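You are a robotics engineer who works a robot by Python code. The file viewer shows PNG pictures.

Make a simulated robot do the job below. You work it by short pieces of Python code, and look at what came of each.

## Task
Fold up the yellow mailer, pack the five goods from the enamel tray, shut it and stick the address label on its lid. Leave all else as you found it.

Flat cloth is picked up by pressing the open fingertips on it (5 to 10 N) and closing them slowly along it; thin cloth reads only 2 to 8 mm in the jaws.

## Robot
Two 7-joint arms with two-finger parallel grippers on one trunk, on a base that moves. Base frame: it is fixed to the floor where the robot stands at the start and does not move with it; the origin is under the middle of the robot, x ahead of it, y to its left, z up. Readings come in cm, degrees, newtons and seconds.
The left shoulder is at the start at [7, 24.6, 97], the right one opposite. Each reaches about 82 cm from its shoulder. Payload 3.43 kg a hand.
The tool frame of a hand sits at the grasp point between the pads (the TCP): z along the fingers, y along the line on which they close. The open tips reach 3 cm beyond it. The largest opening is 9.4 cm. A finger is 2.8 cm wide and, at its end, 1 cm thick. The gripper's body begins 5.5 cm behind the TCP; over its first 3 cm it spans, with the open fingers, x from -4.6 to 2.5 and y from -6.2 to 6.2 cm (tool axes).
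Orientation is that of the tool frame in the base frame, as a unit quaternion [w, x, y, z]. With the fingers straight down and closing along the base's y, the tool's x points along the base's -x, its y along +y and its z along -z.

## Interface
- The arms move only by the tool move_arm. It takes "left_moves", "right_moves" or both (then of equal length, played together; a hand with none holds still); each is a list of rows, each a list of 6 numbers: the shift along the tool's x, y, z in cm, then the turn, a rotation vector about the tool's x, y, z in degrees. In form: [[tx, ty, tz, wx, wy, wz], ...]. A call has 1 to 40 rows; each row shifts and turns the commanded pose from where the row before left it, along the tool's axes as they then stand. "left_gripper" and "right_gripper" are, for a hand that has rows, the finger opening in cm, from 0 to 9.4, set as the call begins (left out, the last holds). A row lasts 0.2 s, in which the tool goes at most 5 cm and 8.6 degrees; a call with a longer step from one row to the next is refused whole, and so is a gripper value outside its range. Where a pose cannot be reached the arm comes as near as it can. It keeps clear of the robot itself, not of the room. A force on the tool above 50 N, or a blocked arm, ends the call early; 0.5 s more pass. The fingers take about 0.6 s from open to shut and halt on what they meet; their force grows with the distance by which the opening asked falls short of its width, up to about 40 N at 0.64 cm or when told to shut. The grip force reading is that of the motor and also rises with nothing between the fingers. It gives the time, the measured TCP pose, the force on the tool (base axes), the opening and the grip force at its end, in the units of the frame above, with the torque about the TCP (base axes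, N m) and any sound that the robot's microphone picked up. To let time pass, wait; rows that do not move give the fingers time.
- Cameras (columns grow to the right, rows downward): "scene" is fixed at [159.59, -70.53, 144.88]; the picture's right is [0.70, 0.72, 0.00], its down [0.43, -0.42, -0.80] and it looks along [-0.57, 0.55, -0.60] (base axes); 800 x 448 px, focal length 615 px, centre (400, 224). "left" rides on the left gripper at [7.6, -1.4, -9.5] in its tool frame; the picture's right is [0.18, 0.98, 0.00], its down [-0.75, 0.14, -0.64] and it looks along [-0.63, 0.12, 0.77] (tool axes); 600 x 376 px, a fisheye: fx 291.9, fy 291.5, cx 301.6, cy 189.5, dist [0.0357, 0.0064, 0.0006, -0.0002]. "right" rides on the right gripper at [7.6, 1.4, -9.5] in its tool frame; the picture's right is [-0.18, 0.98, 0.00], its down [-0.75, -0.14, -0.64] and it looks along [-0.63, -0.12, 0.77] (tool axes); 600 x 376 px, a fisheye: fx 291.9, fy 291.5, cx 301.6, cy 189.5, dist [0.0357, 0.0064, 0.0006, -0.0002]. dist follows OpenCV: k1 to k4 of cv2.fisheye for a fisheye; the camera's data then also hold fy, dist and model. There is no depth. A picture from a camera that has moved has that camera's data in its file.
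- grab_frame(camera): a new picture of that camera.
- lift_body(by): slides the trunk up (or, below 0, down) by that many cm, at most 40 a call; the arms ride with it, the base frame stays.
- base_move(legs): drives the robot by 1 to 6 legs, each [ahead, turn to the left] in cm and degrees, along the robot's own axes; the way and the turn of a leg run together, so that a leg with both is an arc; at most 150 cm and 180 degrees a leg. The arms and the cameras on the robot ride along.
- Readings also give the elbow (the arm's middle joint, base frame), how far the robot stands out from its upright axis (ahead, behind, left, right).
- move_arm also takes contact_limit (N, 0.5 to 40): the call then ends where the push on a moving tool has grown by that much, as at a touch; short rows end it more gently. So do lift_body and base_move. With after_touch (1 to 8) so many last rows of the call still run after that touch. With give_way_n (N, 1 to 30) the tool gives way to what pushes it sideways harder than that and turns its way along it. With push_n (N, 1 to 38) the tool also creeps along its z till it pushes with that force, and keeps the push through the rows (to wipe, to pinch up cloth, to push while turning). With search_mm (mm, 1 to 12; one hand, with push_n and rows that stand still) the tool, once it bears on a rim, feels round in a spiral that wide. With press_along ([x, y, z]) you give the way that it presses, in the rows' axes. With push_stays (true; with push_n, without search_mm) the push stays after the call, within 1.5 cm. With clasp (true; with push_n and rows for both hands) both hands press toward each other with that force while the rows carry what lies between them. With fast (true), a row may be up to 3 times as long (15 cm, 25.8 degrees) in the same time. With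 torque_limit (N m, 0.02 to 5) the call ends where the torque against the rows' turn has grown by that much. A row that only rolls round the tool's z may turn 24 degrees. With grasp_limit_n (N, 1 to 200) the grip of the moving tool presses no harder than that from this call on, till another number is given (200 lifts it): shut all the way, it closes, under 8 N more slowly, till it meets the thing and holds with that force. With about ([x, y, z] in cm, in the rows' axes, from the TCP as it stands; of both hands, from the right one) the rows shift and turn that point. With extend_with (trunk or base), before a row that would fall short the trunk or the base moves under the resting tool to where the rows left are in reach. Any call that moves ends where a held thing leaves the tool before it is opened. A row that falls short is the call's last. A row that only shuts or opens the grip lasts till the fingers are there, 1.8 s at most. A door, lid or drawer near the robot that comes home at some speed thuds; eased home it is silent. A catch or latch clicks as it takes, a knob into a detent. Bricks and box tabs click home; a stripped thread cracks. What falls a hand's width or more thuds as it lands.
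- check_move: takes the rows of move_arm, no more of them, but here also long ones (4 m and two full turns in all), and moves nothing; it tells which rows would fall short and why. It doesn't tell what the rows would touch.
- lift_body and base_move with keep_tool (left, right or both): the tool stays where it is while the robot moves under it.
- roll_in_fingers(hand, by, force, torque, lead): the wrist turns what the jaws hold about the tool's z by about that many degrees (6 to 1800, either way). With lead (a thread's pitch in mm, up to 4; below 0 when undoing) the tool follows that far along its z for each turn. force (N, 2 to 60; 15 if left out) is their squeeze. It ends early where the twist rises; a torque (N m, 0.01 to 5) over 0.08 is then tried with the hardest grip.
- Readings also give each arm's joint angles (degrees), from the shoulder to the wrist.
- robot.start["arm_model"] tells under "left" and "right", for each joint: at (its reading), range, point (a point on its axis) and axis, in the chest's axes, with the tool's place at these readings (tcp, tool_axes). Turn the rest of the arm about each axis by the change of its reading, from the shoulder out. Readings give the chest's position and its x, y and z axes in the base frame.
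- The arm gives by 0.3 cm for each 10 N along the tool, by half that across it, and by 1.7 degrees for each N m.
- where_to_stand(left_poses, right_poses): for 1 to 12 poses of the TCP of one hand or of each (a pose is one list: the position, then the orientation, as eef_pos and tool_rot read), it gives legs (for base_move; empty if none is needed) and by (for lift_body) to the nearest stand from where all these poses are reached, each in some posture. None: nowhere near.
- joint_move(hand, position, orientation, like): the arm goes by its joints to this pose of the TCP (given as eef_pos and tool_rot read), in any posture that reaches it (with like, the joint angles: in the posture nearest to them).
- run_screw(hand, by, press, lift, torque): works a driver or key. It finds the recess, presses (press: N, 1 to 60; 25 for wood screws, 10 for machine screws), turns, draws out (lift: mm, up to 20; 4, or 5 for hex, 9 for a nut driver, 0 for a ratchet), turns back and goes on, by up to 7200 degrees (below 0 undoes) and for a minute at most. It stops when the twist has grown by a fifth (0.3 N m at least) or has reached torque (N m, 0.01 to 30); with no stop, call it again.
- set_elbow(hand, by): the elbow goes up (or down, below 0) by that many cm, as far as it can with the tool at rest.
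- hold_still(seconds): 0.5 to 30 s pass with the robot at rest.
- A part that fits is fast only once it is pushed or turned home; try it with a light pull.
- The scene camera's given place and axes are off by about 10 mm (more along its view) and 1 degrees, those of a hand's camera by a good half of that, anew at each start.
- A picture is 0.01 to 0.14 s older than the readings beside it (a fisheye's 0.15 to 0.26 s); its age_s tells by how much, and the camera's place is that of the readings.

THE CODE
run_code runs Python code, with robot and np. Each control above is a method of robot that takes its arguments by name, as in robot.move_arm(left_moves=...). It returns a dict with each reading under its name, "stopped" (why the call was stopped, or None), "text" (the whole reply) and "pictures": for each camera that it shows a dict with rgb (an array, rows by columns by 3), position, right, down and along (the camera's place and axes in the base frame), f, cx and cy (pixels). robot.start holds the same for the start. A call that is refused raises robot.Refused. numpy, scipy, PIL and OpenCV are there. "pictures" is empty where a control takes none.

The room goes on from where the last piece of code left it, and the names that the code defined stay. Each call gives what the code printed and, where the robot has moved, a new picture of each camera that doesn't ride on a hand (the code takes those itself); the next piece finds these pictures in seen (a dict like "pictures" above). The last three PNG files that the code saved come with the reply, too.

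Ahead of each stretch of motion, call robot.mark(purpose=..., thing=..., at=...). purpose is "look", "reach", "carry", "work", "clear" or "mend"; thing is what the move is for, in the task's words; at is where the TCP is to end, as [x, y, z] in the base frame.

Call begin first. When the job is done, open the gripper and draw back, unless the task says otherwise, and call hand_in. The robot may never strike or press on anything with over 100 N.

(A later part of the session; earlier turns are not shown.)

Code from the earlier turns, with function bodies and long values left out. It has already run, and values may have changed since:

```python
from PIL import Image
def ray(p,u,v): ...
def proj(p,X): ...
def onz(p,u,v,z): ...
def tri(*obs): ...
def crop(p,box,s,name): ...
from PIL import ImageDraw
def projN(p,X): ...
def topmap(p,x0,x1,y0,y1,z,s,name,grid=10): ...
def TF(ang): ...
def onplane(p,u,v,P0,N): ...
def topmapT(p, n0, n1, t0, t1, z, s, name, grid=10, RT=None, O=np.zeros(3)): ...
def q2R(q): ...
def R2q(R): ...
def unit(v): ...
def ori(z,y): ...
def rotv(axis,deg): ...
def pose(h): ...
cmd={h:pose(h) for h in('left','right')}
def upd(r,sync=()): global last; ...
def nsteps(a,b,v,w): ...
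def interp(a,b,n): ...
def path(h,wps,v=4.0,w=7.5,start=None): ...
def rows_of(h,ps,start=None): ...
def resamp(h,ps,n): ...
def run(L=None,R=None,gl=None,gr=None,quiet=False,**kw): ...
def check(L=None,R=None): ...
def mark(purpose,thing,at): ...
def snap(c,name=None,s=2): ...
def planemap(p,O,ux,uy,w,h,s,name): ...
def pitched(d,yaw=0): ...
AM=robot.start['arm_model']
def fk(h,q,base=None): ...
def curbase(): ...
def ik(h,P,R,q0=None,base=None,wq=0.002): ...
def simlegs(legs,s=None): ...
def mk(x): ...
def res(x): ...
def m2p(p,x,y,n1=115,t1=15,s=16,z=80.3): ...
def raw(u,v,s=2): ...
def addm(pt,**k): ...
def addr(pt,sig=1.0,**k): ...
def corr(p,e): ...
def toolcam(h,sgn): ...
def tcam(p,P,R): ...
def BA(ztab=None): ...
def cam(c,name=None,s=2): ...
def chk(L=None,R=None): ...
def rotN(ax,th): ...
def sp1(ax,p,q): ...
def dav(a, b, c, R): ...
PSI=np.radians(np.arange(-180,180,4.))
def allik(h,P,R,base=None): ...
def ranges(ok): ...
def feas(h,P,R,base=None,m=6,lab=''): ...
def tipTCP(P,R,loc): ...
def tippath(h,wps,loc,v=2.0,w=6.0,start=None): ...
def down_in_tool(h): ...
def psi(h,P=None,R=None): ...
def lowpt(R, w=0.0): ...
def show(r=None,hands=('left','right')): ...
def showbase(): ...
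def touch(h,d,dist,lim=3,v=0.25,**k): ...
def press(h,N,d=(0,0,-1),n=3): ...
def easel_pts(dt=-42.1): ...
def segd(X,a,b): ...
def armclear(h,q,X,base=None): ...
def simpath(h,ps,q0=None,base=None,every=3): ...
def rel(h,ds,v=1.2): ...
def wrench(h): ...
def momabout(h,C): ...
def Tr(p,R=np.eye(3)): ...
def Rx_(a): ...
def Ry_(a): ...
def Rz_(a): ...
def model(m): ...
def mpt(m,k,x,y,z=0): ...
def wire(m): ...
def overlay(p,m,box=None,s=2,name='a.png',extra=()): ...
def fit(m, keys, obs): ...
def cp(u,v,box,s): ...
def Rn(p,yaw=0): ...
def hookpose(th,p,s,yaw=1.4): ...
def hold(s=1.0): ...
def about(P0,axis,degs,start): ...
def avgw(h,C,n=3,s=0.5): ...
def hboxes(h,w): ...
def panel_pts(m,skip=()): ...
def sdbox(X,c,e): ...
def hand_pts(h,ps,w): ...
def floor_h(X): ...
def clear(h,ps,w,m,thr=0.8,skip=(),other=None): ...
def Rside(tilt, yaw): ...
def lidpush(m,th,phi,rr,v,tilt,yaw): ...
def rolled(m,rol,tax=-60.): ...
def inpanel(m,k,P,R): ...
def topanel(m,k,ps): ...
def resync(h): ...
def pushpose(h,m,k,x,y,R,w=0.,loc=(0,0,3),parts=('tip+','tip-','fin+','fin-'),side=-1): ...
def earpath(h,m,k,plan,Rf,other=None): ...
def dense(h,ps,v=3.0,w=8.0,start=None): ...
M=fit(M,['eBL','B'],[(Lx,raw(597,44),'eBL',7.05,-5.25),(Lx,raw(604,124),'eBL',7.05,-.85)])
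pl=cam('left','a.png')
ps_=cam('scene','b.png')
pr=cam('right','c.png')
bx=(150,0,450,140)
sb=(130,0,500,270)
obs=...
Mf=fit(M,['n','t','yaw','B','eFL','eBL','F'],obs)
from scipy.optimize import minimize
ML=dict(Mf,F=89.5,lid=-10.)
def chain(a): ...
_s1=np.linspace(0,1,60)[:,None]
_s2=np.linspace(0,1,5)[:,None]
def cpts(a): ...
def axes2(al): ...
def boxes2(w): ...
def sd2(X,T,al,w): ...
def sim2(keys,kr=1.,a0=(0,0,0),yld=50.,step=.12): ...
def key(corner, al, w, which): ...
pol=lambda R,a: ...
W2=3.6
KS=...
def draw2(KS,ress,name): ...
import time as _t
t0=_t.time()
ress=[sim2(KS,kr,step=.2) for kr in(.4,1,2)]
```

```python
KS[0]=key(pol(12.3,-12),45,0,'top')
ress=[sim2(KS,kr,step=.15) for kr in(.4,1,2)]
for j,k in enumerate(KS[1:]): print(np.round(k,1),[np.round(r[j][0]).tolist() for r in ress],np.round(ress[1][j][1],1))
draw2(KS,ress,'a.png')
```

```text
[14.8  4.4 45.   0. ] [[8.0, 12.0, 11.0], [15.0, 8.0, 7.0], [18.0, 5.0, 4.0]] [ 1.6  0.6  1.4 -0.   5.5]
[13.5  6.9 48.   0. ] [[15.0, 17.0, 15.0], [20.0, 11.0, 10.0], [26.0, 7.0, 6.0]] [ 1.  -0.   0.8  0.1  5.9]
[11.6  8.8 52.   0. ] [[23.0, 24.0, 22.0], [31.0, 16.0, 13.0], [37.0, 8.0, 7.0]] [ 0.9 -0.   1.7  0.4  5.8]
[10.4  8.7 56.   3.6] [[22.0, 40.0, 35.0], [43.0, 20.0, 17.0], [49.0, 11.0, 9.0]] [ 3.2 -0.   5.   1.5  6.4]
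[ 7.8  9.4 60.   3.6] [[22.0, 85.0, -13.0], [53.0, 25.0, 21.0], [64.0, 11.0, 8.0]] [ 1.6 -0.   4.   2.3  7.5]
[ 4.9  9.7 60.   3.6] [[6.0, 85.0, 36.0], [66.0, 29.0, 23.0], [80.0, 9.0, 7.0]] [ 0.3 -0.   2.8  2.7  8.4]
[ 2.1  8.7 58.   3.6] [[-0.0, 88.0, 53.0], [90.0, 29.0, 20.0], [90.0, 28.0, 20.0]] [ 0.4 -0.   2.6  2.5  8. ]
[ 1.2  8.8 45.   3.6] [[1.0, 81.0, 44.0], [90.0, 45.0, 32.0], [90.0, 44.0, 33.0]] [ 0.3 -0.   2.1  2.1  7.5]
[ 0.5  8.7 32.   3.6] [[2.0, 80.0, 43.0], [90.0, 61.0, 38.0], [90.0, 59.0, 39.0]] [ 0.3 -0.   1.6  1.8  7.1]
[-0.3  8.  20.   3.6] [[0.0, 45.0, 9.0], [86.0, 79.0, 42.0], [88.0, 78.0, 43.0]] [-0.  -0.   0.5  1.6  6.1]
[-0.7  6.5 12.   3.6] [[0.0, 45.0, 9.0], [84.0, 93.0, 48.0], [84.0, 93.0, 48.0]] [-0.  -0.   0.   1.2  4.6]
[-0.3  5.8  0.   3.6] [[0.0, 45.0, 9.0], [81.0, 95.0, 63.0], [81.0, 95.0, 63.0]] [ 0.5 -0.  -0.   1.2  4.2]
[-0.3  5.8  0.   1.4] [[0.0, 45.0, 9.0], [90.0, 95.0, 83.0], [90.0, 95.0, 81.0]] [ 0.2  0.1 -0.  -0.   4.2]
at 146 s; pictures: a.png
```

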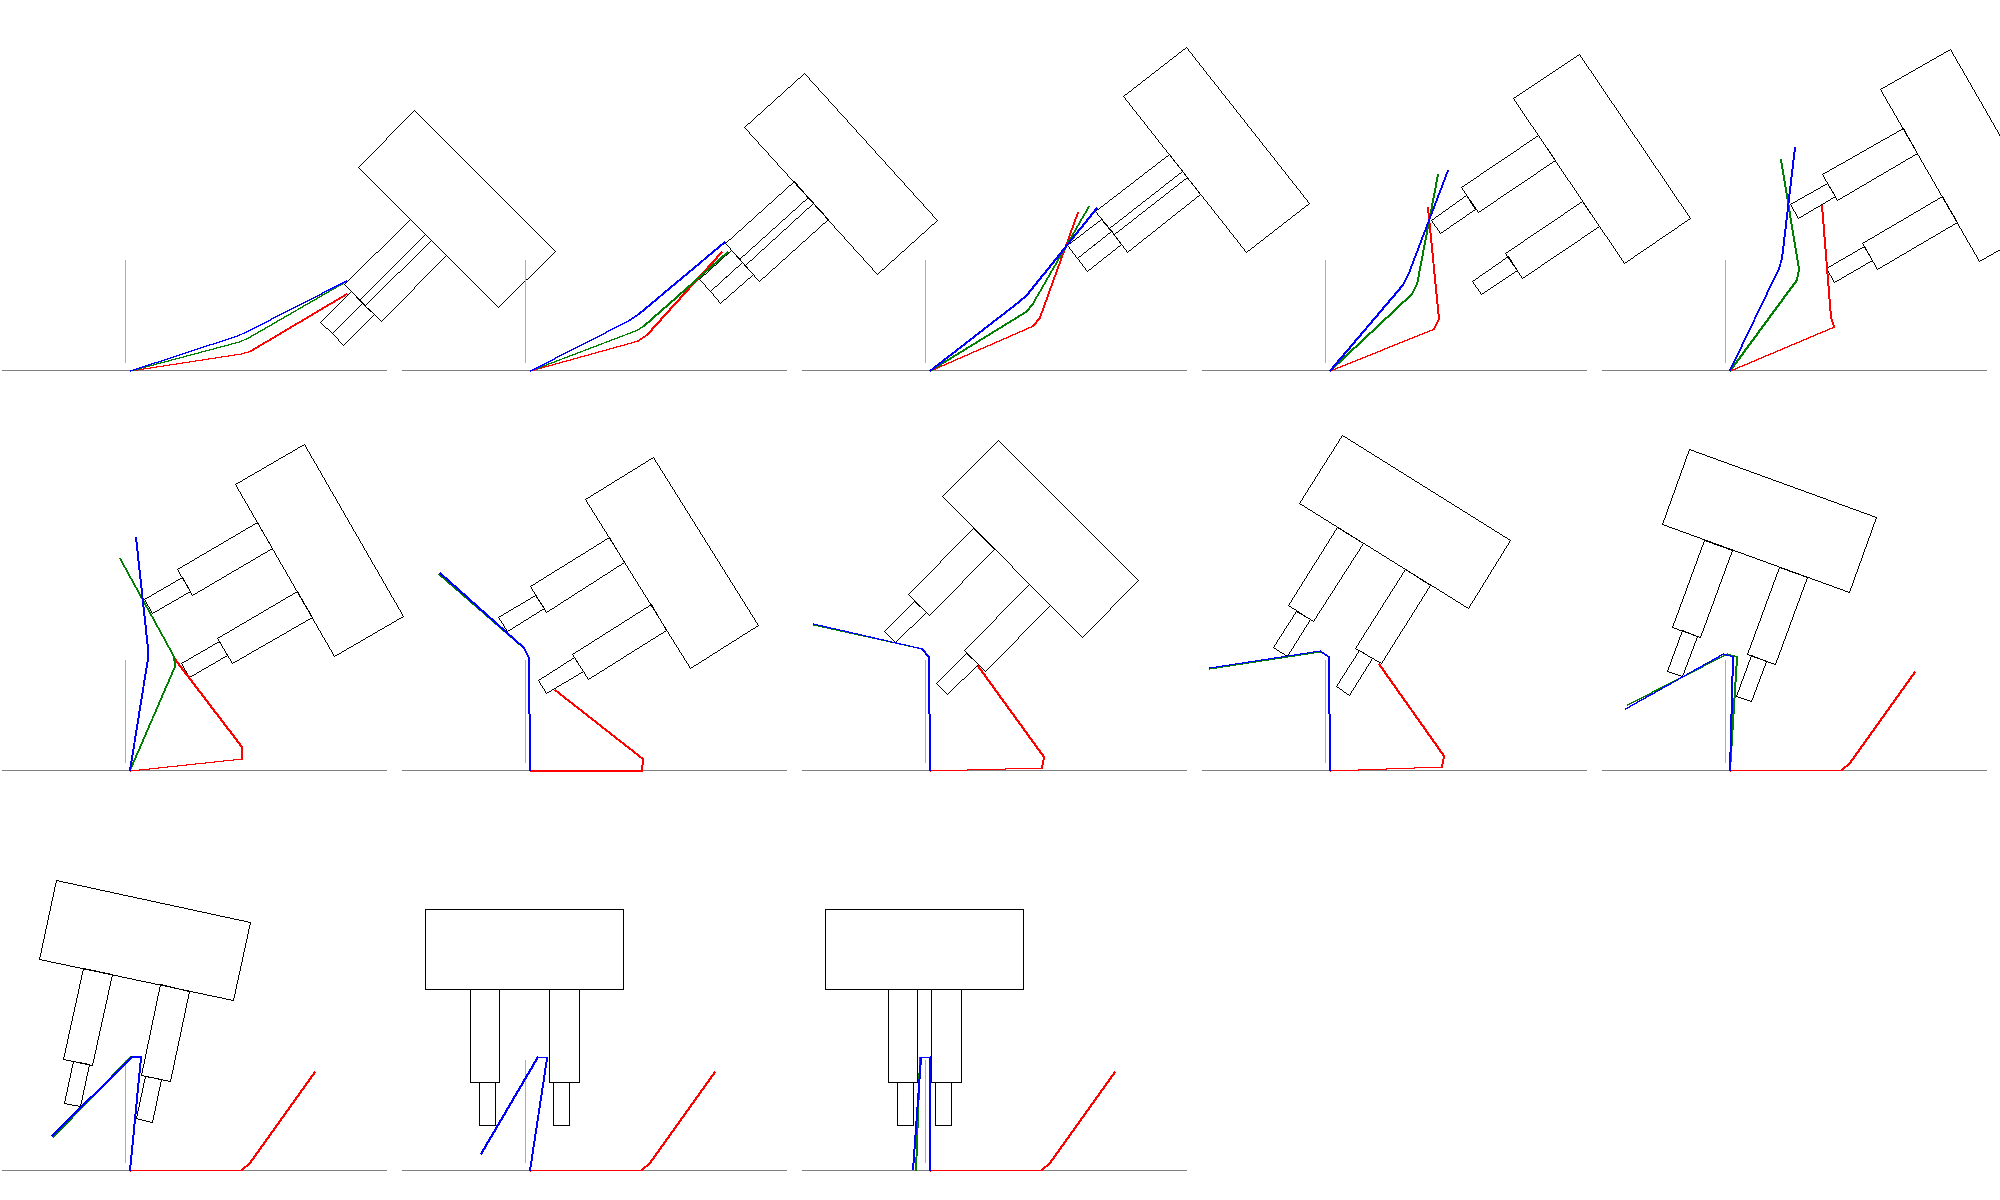

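```python
KA=[key((10.5,4.2),55,0,'top'),key(pol(10.2,36),58,0,'top'),key(pol(9.5,50),60,0,'top')]
KB=[key(pol(9.3,66),60,W2,'top'),key(pol(9.4,80),60,W2,'top'),key((.6,5.6),58,W2,'out')]
KC_=[key((.3,5.4),45,W2,'out'),key((.25,5.2),33,W2,'out'),key((.25,4.5),25,W2,'out'),key((.25,3.3),20,W2,'out'),key((.45,2.9),10,W2,'out')]
KS=[key((10.5,-3),55,0,'top')]+KA+KB+KC_+[[-.33,5.8,0,W2],[-.33,5.8,0,1.35]]
ress=[sim2(KS,kr,step=.15) for kr in(.4,1,2)]
for j,k in enumerate(KS[1:]): print(np.round(k,1),[np.round(r[j][0]).tolist() for r in ress],np.round(ress[1][j][1],1))
draw2(KS,ress,'a.png')
def p3(k,n,tc,sd=1,yaw=0):
    a=np.radians(k[2]); return (np.array([n,tc+sd*k[0],80.1+k[1]]),Rz_(yaw)@ori([0,-sd*np.sin(a),-np.cos(a)],[0,np.cos(a),-sd*np.sin(a)]))
tcL=-29.3; nL=51.2
pre=p3(key((16.3,5.6),55,0,'top'),nL,tcL)
for k in [key((16.3,5.6),55,0,'top')]+KS[1:-1:2]+[KS[-2]]: feas('left',*p3(k,nL,tcL),lab=str(np.round(k,1)))
print(psi('left'),psi('right'))
Lp=path('left',[((53,-15,89.5),Rside(44,4)),pre],v=3,w=8.4)
Lall=Lp+path('left',[p3(k,nL,tcL) for k in KS[1:-1]],v=2,w=8,start=pre)
simpath('left',Lall,every=3)
R0=(np.array([46.95,-43.72,87.57]),cmd['right'][1])
Rp=about(np.array([50,-60,80.1]),[1,0,0],[2.2,4.4,6.6,8.8,11],R0)
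simpath('right',Rp,every=2)
print(clear('left',p3(KA[0],nL,tcL),0,rolled(ML,11),thr=2))
```

```text
[13.5  5.1 55.   0. ] [[12.0, 16.0, 15.0], [18.0, 10.0, 9.0], [22.0, 6.0, 5.0]] [ 1.5  0.5  1.4 -0.   5. ]
[11.3  6.7 58.   0. ] [[22.0, 25.0, 21.0], [32.0, 10.0, 8.0], [33.0, 6.0, 5.0]] [ 0.9 -0.   1.5  0.2  4.2]
[ 9.2  7.9 60.   0. ] [[35.0, 32.0, 24.0], [45.0, 15.0, 11.0], [48.0, 7.0, 5.0]] [ 0.8 -0.   2.3  1.3  4.6]
[ 7.8  7.6 60.   3.6] [[15.0, 56.0, 48.0], [61.0, 15.0, 11.0], [64.0, 6.0, 4.0]] [ 3.  -0.   4.6  1.9  5.6]
[ 5.6  8.3 60.   3.6] [[2.0, 79.0, 47.0], [74.0, 16.0, 12.0], [78.0, 7.0, 5.0]] [ 2.2 -0.   4.1  2.3  7. ]
[ 2.2  8.7 58.   3.6] [[3.0, 95.0, 50.0], [90.0, 28.0, 20.0], [90.0, 27.0, 19.0]] [ 0.5 -0.   2.7  2.5  8.1]
[ 1.1  8.8 45.   3.6] [[4.0, 95.0, 51.0], [90.0, 44.0, 34.0], [90.0, 43.0, 34.0]] [ 0.2 -0.   2.   2.1  7.4]
[ 0.4  8.7 33.   3.6] [[3.0, 95.0, 51.0], [89.0, 56.0, 42.0], [90.0, 57.0, 39.0]] [ 0.1 -0.   1.4  1.8  6.9]
[-0.1  8.  25.   3.6] [[3.0, 95.0, 55.0], [88.0, 75.0, 43.0], [90.0, 75.0, 42.0]] [-0.  -0.   0.8  1.5  6.1]
[-0.4  6.7 20.   3.6] [[1.0, 95.0, 65.0], [87.0, 90.0, 46.0], [87.0, 89.0, 47.0]] [-0.  -0.   0.5  1.   4.8]
[-0.8  6.2 10.   3.6] [[2.0, 95.0, 67.0], [84.0, 95.0, 50.0], [84.0, 95.0, 49.0]] [ 0.1 -0.  -0.   1.2  4.3]
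[-0.3  5.8  0.   3.6] [[1.0, 95.0, 65.0], [81.0, 95.0, 63.0], [81.0, 95.0, 63.0]] [ 0.5 -0.  -0.   1.2  4.2]
[-0.3  5.8  0.   1.4] [[3.0, 95.0, 68.0], [90.0, 95.0, 83.0], [90.0, 95.0, 81.0]] [ 0.2  0.1 -0.  -0.   4.2]
[19.3  6.5 55.   0. ]  | b0 psi 68..132 q[41, 96, 110, 114, 126, 70, 147] | b1 psi 68..132 q[79, 95, 74, 114, -18, -72, 9] | b2 psi -60..0,48..52 q[119, 0, -38, 114, -143, 109, 54] | b3 psi -60..52 q[130, 17, -28, 114, 80, -86, -58]
[13.5  5.1 55.   0. ]  | b0 psi 76..132 q[143, 93, 8, 119, 119, 62, 159] | b1 psi 76..132 q[143, 93, 8, 119, -28, -62, 13] | b2 psi -44..16,52..72 q[125, 5, -25, 119, -136, 89, 66] | b3 psi -44..72 q[131, 18, -20, 119, 79, -74, -62]
[ 9.2  7.9 60.   0. ]  | b1 psi 92..132 q[160, 109, -1, 124, -38, -71, 29] | b2 psi -36..24,60..80 q[131, 6, -19, 124, -135, 87, 69] | b3 psi -36..80 q[53, 89, 99, 124, -23, -56, 11]
[ 5.6  8.3 60.   3.6]  | b2 psi -28..32,64..76 q[135, 12, -12, 127, -132, 74, 77] | b3 psi -28..88 q[89, 84, 64, 127, -26, -48, 13]
[ 1.1  8.8 45.   3.6]  | b2 psi -16..32,68..104 q[144, 24, 5, 133, -137, 33, 112] | b3 psi -16..104 q[91, 75, 69, 133, -57, -47, 50]
[-0.1  8.  25.   3.6]  | b0 psi 64..64 q[-56, 129, -139, 134, 91, 43, -127] | b1 psi 64..64 q[-56, 129, -139, 134, -66, -43, 75] | b2 psi -12..16,32..120 q[124, 51, 41, 134, 91, 43, -127] | b3 psi -12..120 q[94, 63, 71, 134, -72, -64, 84]
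[-0.8  6.2 10.   3.6]  | b2 psi -4..0,16..132 q[112, 44, 53, 131, 74, 63, -117] | b3 psi -4..140 q[98, 49, 67, 131, -74, -76, 101]
[-0.3  5.8  0.   3.6]  | b2 psi 8..124 q[114, 36, 53, 129, 72, 71, -115] | b3 psi 0..132 q[101, 42, 65, 129, -70, -84, 109]
(np.int64(3), 60) (np.int64(3), 44)
left 0 [ 53.4  -17.    88.75] e0.00 [155.  68.  -2. 125. -19. -46. 100.] elb [ 29.  11. 121.] easel 58.7
left 3 [ 52.7  -14.16  89.02] e0.00 [170.  72. -18. 123. -15. -51.  80.] elb [ 26.  11. 120.] easel 62.5
left 6 [ 52.25 -12.9   88.29] e0.00 [170.  71. -22. 121.  -8. -52.  49.] elb [ 26.  11. 120.] easel 64.3
left 9 [ 51.8  -11.65  87.57] e0.00 [170.  72. -24. 118.  -4. -56.  22.] elb [ 26.  12. 120.] easel 65.2
left 12 [ 51.35 -10.39  86.84] e0.00 [170.  75. -25. 115.  -3. -62.  -0.] elb [ 26.  12. 119.] easel 65.3
left 15 [ 51.2  -13.84  85.67] e0.00 [164.  81. -17. 118. -13. -59.  -1.] elb [ 25.  12. 115.] easel 63.0
left 18 [ 51.2  -17.97  86.84] e0.00 [165.  91. -13. 122. -24. -59.  11.] elb [ 24.  13. 111.] easel 59.3
left 21 [ 51.2  -21.52  87.67] e0.00 [170. 102. -14. 124. -35. -61.  23.] elb [ 23.  12. 106.] easel 56.0
left 24 [ 51.2  -25.39  88.62] e0.00 [170. 125.  -7. 128. -54. -80.  48.] elb [22.  7. 95.] easel 52.1
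left 26 [ 51.2  -27.63  88.86] e0.91 [ 170.  147.   -3.  133.  -67. -104.   67.] elb [21. -1. 88.] easel 49.4
left 27 [ 51.2  -28.15  88.89] e1.80 [ 170.  147.   -4.  137.  -72. -106.   71.] elb [21. -1. 88.] easel 48.4
left 28 [ 51.2  -28.54  88.85] e2.64 [ 170.  147.   -6.  139.  -77. -108.   75.] elb [21. -1. 88.] easel 47.7
left 29 [ 51.2  -28.93  88.8 ] e3.54 [ 170.  147.   -8.  141.  -82. -110.   78.] elb [21. -1. 88.] easel 47.0
left 30 [ 51.2  -29.41  88.08] e4.61 [ 170.  147.  -11.  143.  -89. -113.   81.] elb [21. -1. 88.] easel 46.1
left 31 [ 51.2  -29.72  86.83] e5.08 [ 170.  147.  -14.  144.  -94. -114.   82.] elb [21. -1. 88.] easel 45.4
left 32 [ 51.2  -29.91  86.55] e5.80 [ 170.  147.  -17.  144.  -98. -116.   83.] elb [21. -1. 88.] easel 45.0
left 33 [ 51.2  -30.1   86.27] e6.57 [ 170.  147.  -19.  144. -101. -117.   84.] elb [21. -2. 88.] easel 44.8
left 34 [ 51.2  -29.87  86.08] e7.22 [ 170.  147.  -20.  144. -104. -119.   84.] elb [21. -2. 88.] easel 44.8
left 35 [ 51.2  -29.63  85.9 ] e7.87 [ 170.  147.  -22.  144. -107. -122.   85.] elb [21. -2. 88.] easel 44.7
min easel clearance 44.7
right 0 [ 46.95 -44.02  88.19] e0.00 [130.  14.  50. 131. -59. -52.  21.] elb [ 47. -70. 130.] easel 22.1
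right 2 [ 46.95 -44.69  89.39] e0.00 [131.  20.  50. 134. -61. -49.  19.] elb [ 47. -73. 130.] easel 21.3
right 4 [ 46.95 -45.44  90.54] e0.00 [132.  26.  49. 137. -63. -47.  16.] elb [ 46. -76. 129.] easel 20.5
min easel clearance 20.5
body|table:0.3 fin-|iL:1.1
at 146 s; pictures: a.png
```

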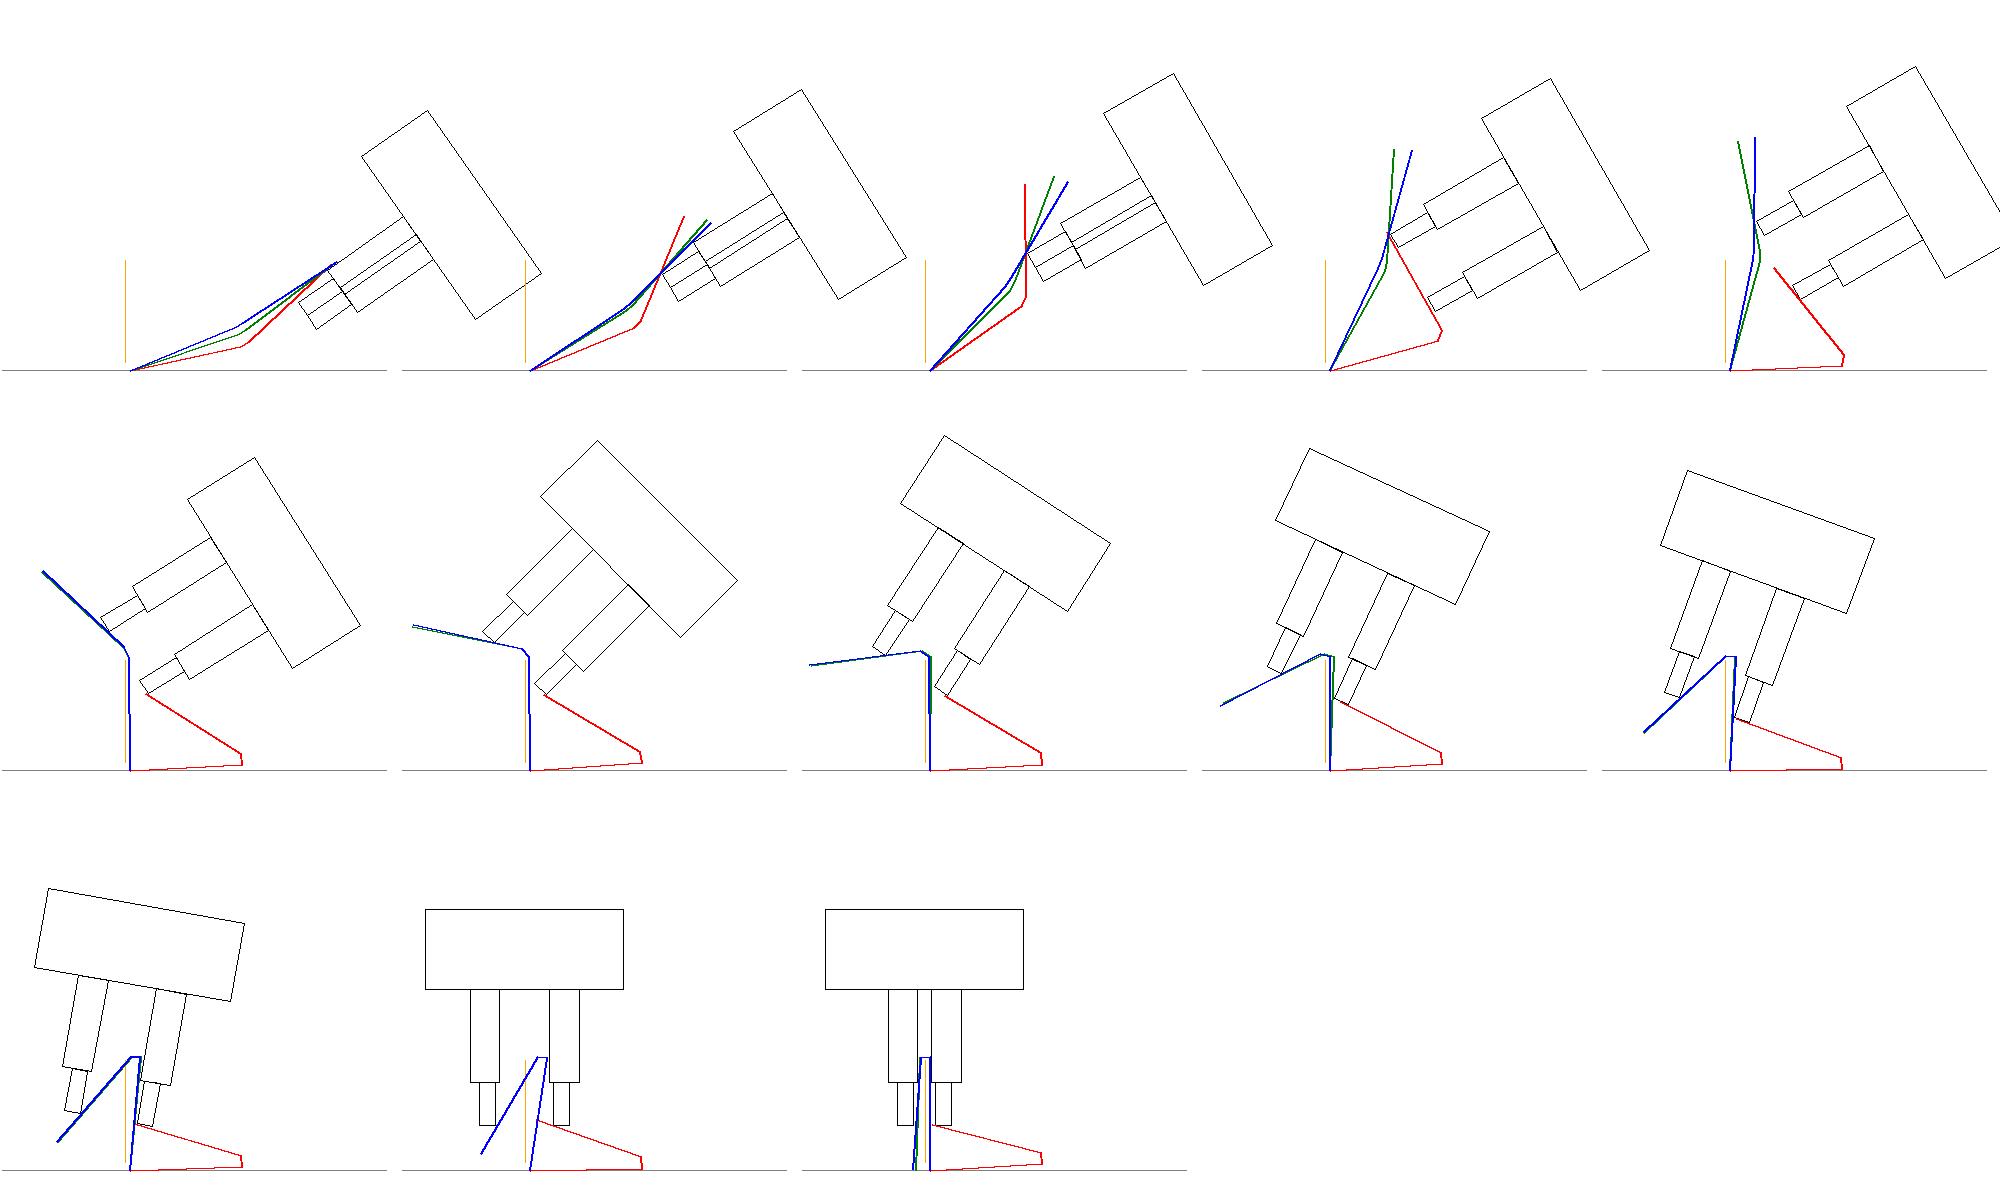

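```python
def qpath(h,ps,psis=(30,44,56),b=3,every=4,base=None):
    for i in list(range(0,len(ps),every))+[len(ps)-1]:
        r=allik(h,*ps[i],base)
        if r is None: print(i,'out of reach'); continue
        q,mg,elb=r; s=''
        for p_ in psis:
            k=np.argmin(abs(np.degrees(PSI)-p_)); s+=' | %s m%d'%(np.round(q[b,k]).astype(int).tolist() if not np.isnan(q[b,k]).any() else 'nan',mg[b,k])
        print(i,ps[i][0],s)
print(AM['left']['range'])
qpath('left',Lall)
print(len(Lall)); print(chk(L=Lall[:40]))
print(chk(R=Rp))
```

```text
[[-66.0, 170.0], [-23.0, 147.0], [-147.0, 147.0], [2.0, 144.0], [-164.0, 164.0], [-164.0, 164.0], [-172.0, 172.0]]
0 [ 53.4  -17.    88.75]  | [150, 38, -9, 125, 32, -43, 57] m20 | [153, 53, -6, 125, 5, -41, 79] m17 | [154, 64, -3, 125, -14, -44, 96] m15
4 [ 52.55 -13.74  88.78]  | [153, 43, -17, 123, 35, -50, 30] m17 | [160, 57, -16, 123, 10, -47, 49] m10 | [167, 68, -18, 123, -7, -49, 64] m3
8 [ 51.95 -12.07  87.81]  | [151, 46, -19, 119, 36, -55, -2] m18 | [159, 60, -19, 119, 13, -53, 15] m10 | [168, 70, -23, 119, -3, -54, 29] m1
12 [ 51.35 -10.39  86.84]  | [148, 49, -19, 115, 34, -62, -31] m21 | [157, 63, -19, 115, 14, -60, -15] m13 | [167, 73, -23, 115, 0, -61, -3] m3
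16 [ 51.2  -15.77  85.2 ]  | [140, 46, -11, 119, 39, -53, -45] m29 | [144, 60, -8, 119, 15, -49, -28] m25 | [147, 71, -6, 119, -2, -51, -13] m22
20 [ 51.2  -20.1   88.01]  | [141, 42, -8, 124, 49, -54, -48] m29 | [143, 57, -4, 124, 26, -48, -33] m26 | [144, 68, -1, 124, 7, -47, -18] m25
24 [ 51.2  -25.39  88.62]  | [139, 35, -1, 128, 59, -48, -54] m31 | [138, 50, 5, 128, 33, -39, -38] m32 | [135, 62, 11, 128, 10, -36, -20] m34
28 [ 51.2  -28.54  88.85]  | [145, 26, 9, 134, 42, -24, -37] m25 | [141, 41, 16, 134, -7, -20, 4] m29 | [135, 52, 23, 134, -37, -26, 33] m34
32 [ 51.2  -29.91  86.55]  | [141, 16, 24, 132, -40, -20, 56] m28 | [134, 30, 32, 132, -62, -34, 79] m36 | [125, 39, 40, 132, -69, -45, 86] m44
35 [ 51.2  -29.63  85.9 ]  | [139, 10, 31, 129, -51, -37, 83] m31 | [129, 23, 39, 129, -62, -51, 95] m40 | [121, 31, 47, 129, -66, -63, 101] m49
36
every row is in reach
every row is in reach
at 146 s; pictures: scene
```

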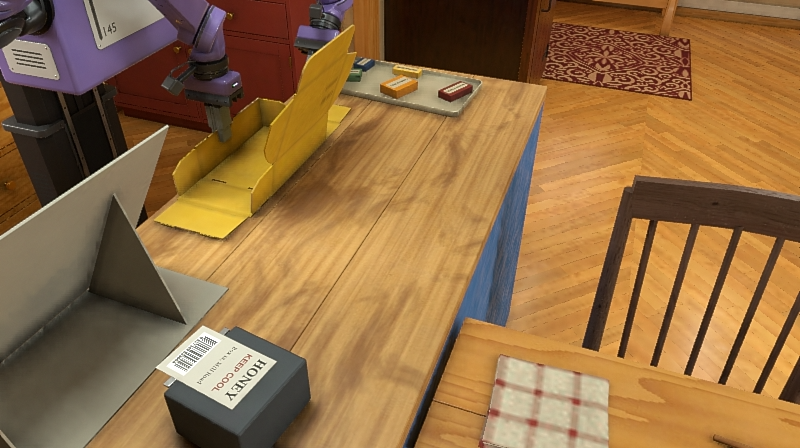

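```python
for i in range(0,len(Lp),2): print(i,clear('left',Lp[i],0,ML,thr=1.5))
Ls=Lp+[pre]*3
Rs=[cmd['right']]*(len(Ls)-5)+Rp
mark('reach','left side wall of the mailer',pre[0])
r=run(L=Ls,R=Rs)
pl=cam('left','a.png'); ps_=cam('scene','b.png')
overlay(pl,rolled(ML,11),None,2,'a.png'); overlay(ps_,rolled(M,11),sb,4,'b.png')
```

```text
0 
2 
4 
6 
8 
10 
12 
t=150.3 stopped: 
  left p [51.29 -9.86 86.62] z [ 0.   -0.82 -0.57] y [-0.    0.57 -0.82] F [-0.09  0.04  0.3 ] M [-0.01 -0.    0.  ] w 0.01 g 28.3 err [0.09 0.11 0.02] q [164, 72, -22, 114, 3, -62, -13]
  right p [ 46.85 -45.45  90.51] z [-0.    0.19 -0.98] y [-1.  0.  0.] F [-0.57 -0.28  0.1 ] M [-0.18 -0.04  0.  ] w 0.23 g 39.7 err [-0.1  -0.01 -0.03] q [132, 25, 48, 137, -64, -46, 17]
at 150 s; pictures: scene, a.png, b.png
```

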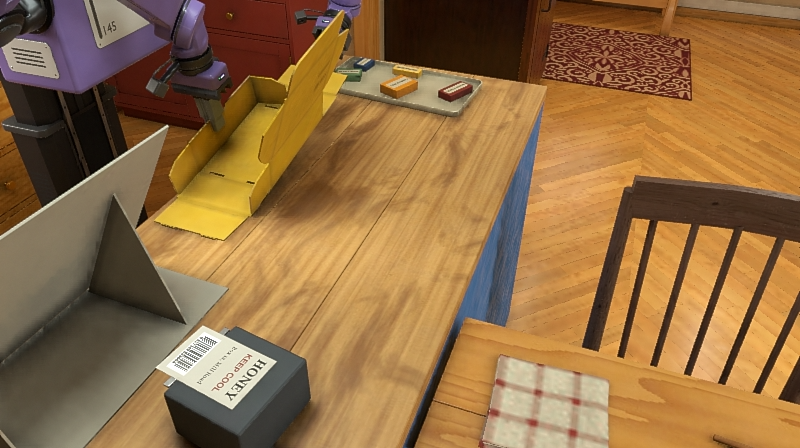

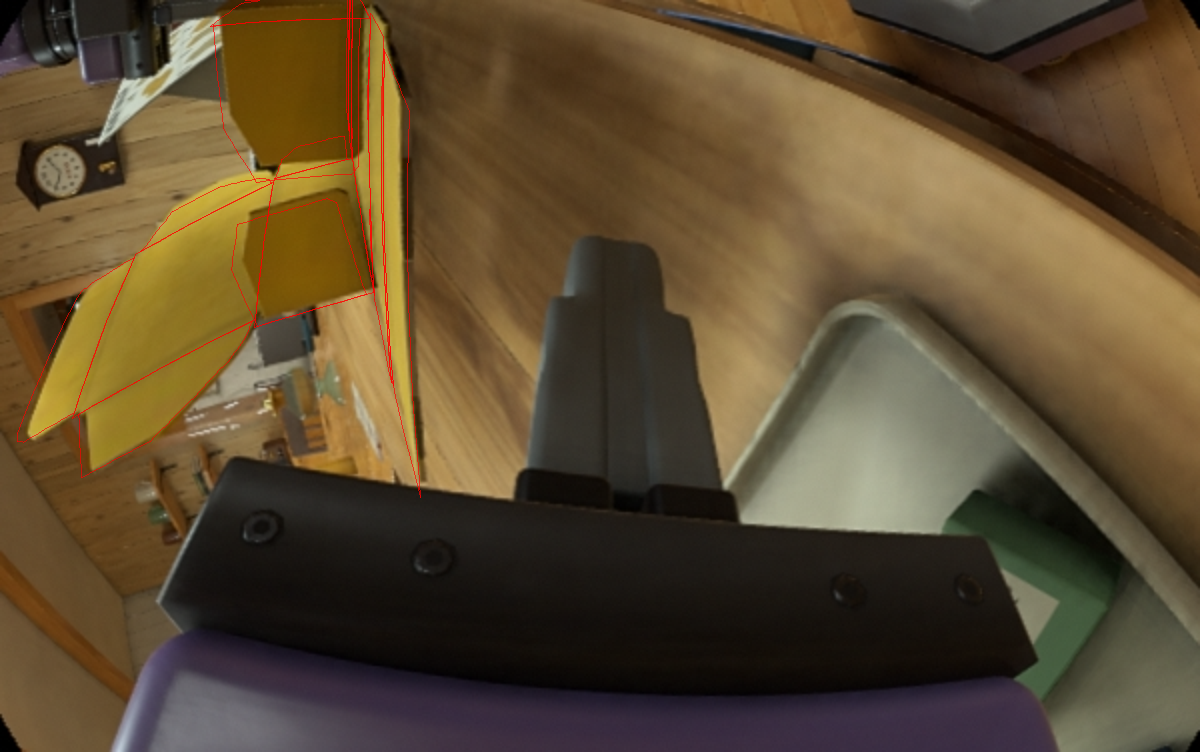

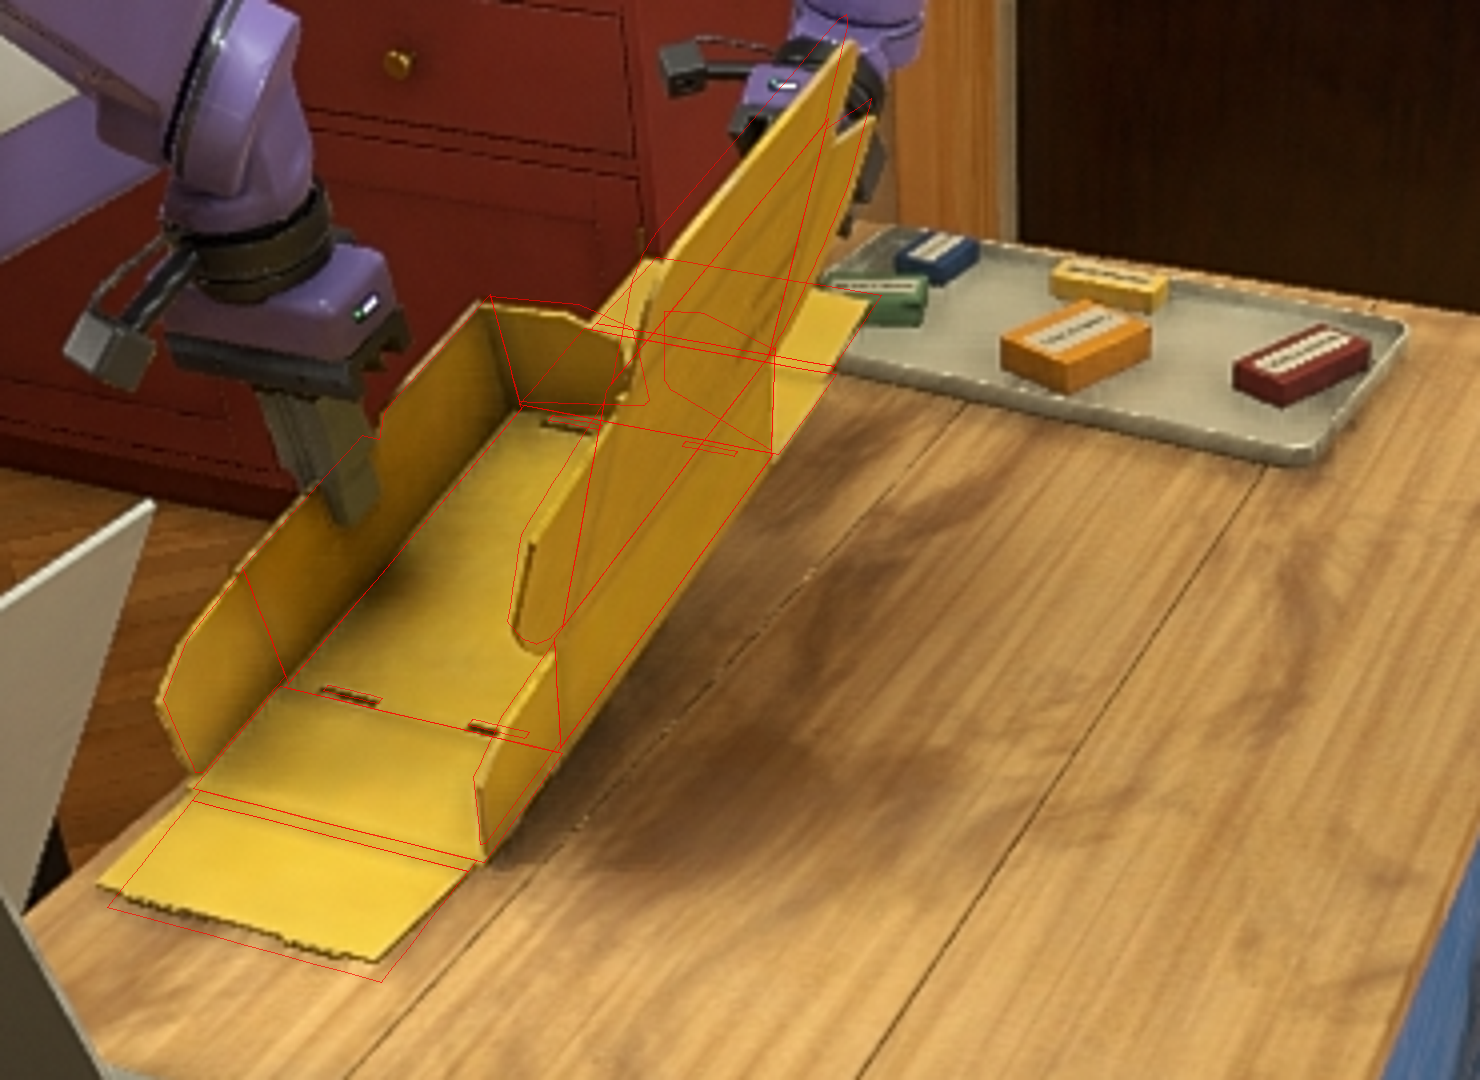

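```python
ins=path('left',[p3(key((13.6,4.7),55,0,'top'),nL,tcL),p3(KA[0],nL,tcL)],v=2)
Rdn=about(np.array([46.95,-43.72,80.1]),[0,1,0],[-3],R0)[0]; Rdn=(Rdn[0]+[0,0,-.22],Rdn[1])
unr=Rp[::-1][1:]+[(R0[0]+[-.2,0,.1],Ry_(-1.5)@R0[1]),Rdn]
rise=path('left',[p3(k,nL,tcL) for k in KA[1:]],v=1.2,start=ins[-1])
Ls=ins+[ins[-1]]*(len(unr)-1)+rise
Rs=[cmd['right']]*len(ins)+unr; Rs+=[Rdn]*(len(Ls)-len(Rs))
print(len(Ls),chk(Ls,Rs))
mark('work','left side wall of the mailer',rise[-1][0])
r=run(L=Ls,R=Rs)
pl=cam('left','a.png'); ps_=cam('scene','b.png')
ML.update(F=87.,sL=45.,pL=15.,iL=11.); M.update(F=87.,sL=45.,pL=15.,iL=11.)
overlay(pl,ML,None,2,'a.png'); overlay(ps_,M,sb,4,'b.png')
```

```text
15 every row is in reach
t=153.8 stopped: 
  left p [ 51.07 -19.91  88.17] z [-0.   -0.86 -0.5 ] y [-0.    0.5  -0.86] F [-1.02  1.59 -0.2 ] M [ 0.02  0.01 -0.01] w 0.01 g 27.9 err [-0.13  0.18  0.16] q [146, 72, 0, 124, 1, -48, -12]
  right p [ 46.37 -43.77  87.51] z [ 0.05 -0.   -1.  ] y [-1.    0.   -0.05] F [-1.2  -0.43  6.1 ] M [ 0.03 -0.03 -0.07] w 0.23 g 40.4 err [-0.19 -0.05  0.17] q [131, 8, 50, 131, -62, -50, 27]
at 154 s; pictures: scene, a.png, b.png
```

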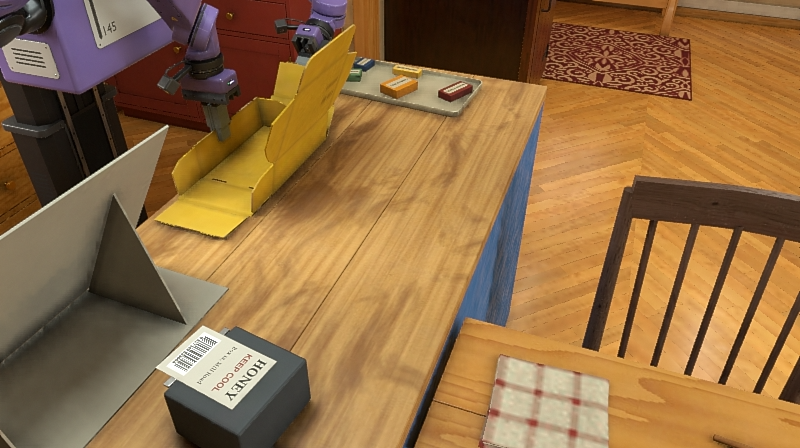

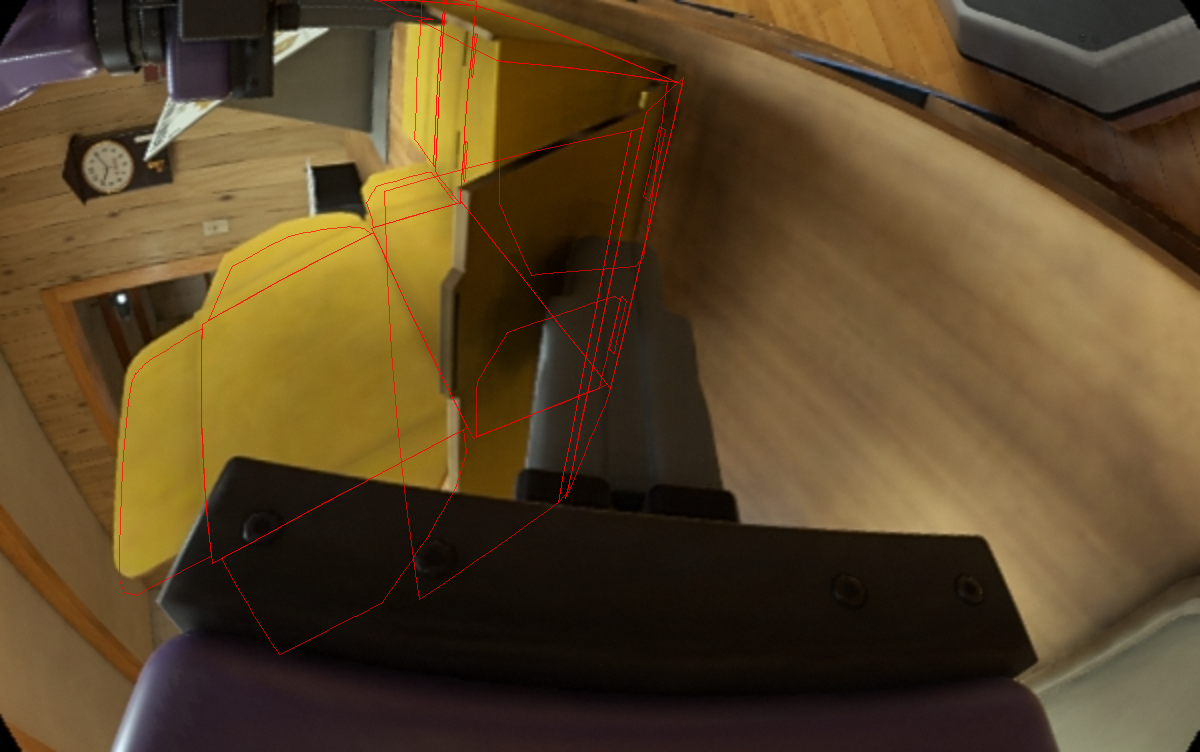

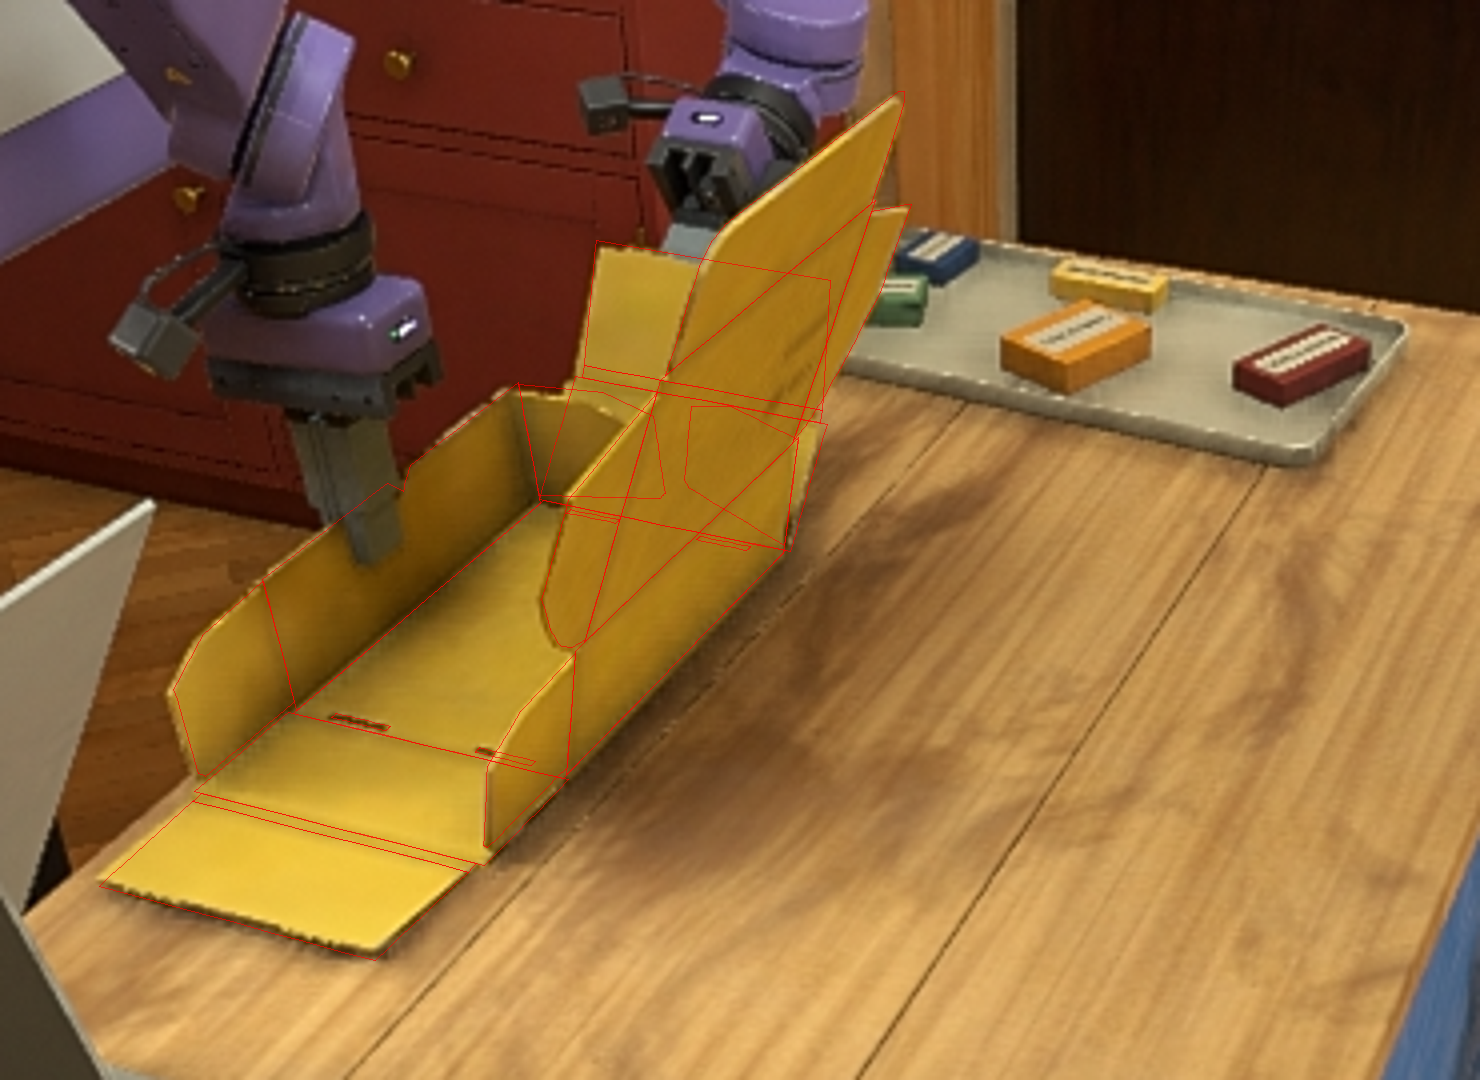

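```python
bx=(200,0,380,130)
p2=dict(pl); p2['rgb']=np.clip((pl['rgb']/255.)**.55*255,0,255).astype('u1')
crop(p2,bx,8,'a.png')
```

```text
at 154 s; pictures: a.png
```

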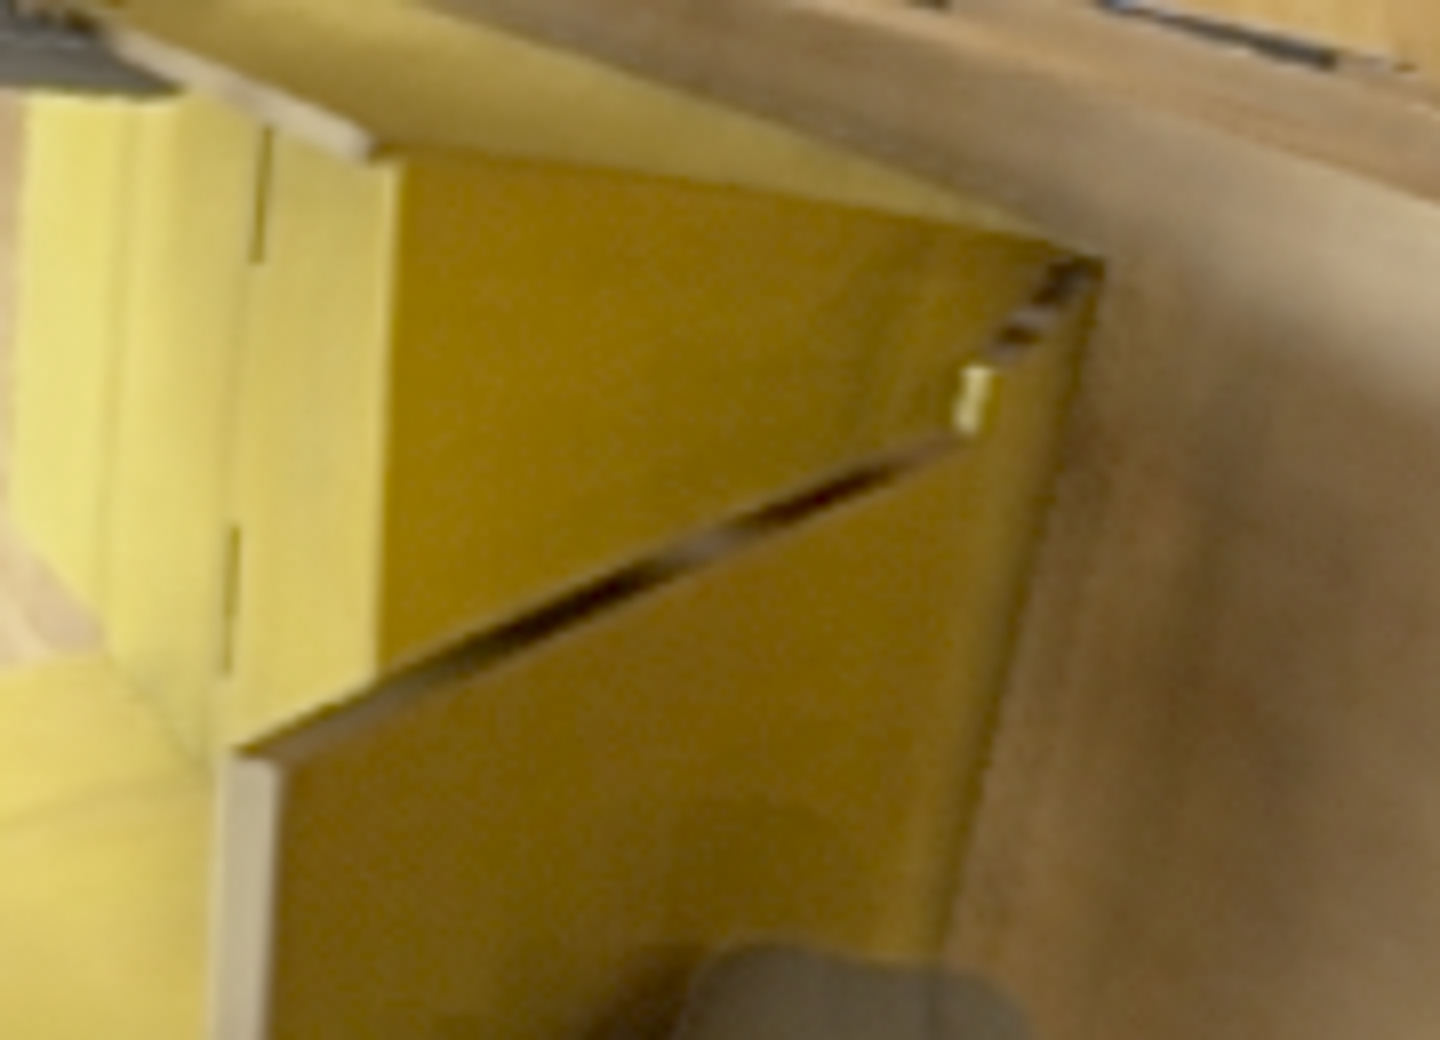

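```python
obs=[(pl,cp(238,750,bx,8),'iL',6.65,6.85),(pl,cp(962,368,bx,8),'sL',7.05,7.5),(pl,cp(955,432,bx,8),'pL',0,7.1),(pl,cp(1088,258,bx,8),'sL',0,7.5),(pl,cp(370,155,bx,8),'F',6.95,-11)]
Mf=fit(ML,['n','t','sL','pL'],obs)
for k,x,y in (('sL',0,0),('sL',7.05,0),('iL',6.65,0)): print(mpt(Mf,k,x,y))
```

```text
{'n': 54.4, 't': -41.27, 'sL': 43.35, 'pL': 2.21} res [ 0.1 -0.2  0.4 -0.3 -0.2 -0.9  1.2 -1.  -1.4  2.8]
[ 54.34 -29.97  80.2 ]
[ 54.32 -24.84  85.04]
[ 54.3  -20.72  91.05]
at 154 s; pictures: none, as the robot has not moved
```

```python
tcL=-29.6
ks=KB+KC_[:4]
ns=np.linspace(nL,52.6,len(ks))
Ls=path('left',[p3(k,n_,tcL) for k,n_ in zip(ks,ns)],v=1.5,w=6)
print(len(Ls),chk(Ls))
mm=dict(M,sL=90,pL=90,iL=45)
print(clear('left',Ls[-1],W2,mm,other=('right',pose('right'),0.2)))
mark('work','left side wall and inner flap of the mailer',Ls[-1][0])
r=run(L=Ls,gl=W2,contact_limit=18)
pl=cam('left','a.png'); ps_=cam('scene','b.png')
ML.update(n=54.4,t=-40.9,sL=88.,pL=90.,iL=45.); M.update(t=-40.9,sL=88.,pL=90.,iL=45.)
overlay(pl,ML,None,2,'a.png'); overlay(ps_,M,sb,4,'b.png')
```

```text
15 every row is in reach
tip+|eFL:-0.6 fin+|eFL:-0.3 tip+|sL:-0.1 tip-|iL:-0.0 fin+|sL:0.6
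t=159.2 stopped: 
  left p [ 52.49 -30.08  87.26] z [ 0.   -0.35 -0.94] y [ 0.    0.94 -0.35] F [-0.79 -0.73  4.1 ] M [-0.15  0.01 -0.01] w 3.61 g 0.9 err [-0.11 -0.07  0.43] q [144, 11, 19, 131, 6, -16, 9]
  right p [ 46.4  -43.78  87.53] z [ 0.05 -0.   -1.  ] y [-1.    0.01 -0.05] F [ 0.98 -1.9   6.8 ] M [-0.17 -0.06 -0.27] w 0.23 g 40.0 err [-0.16 -0.06  0.19] q [131, 8, 50, 131, -62, -50, 28]
at 159 s; pictures: scene, a.png, b.png
```

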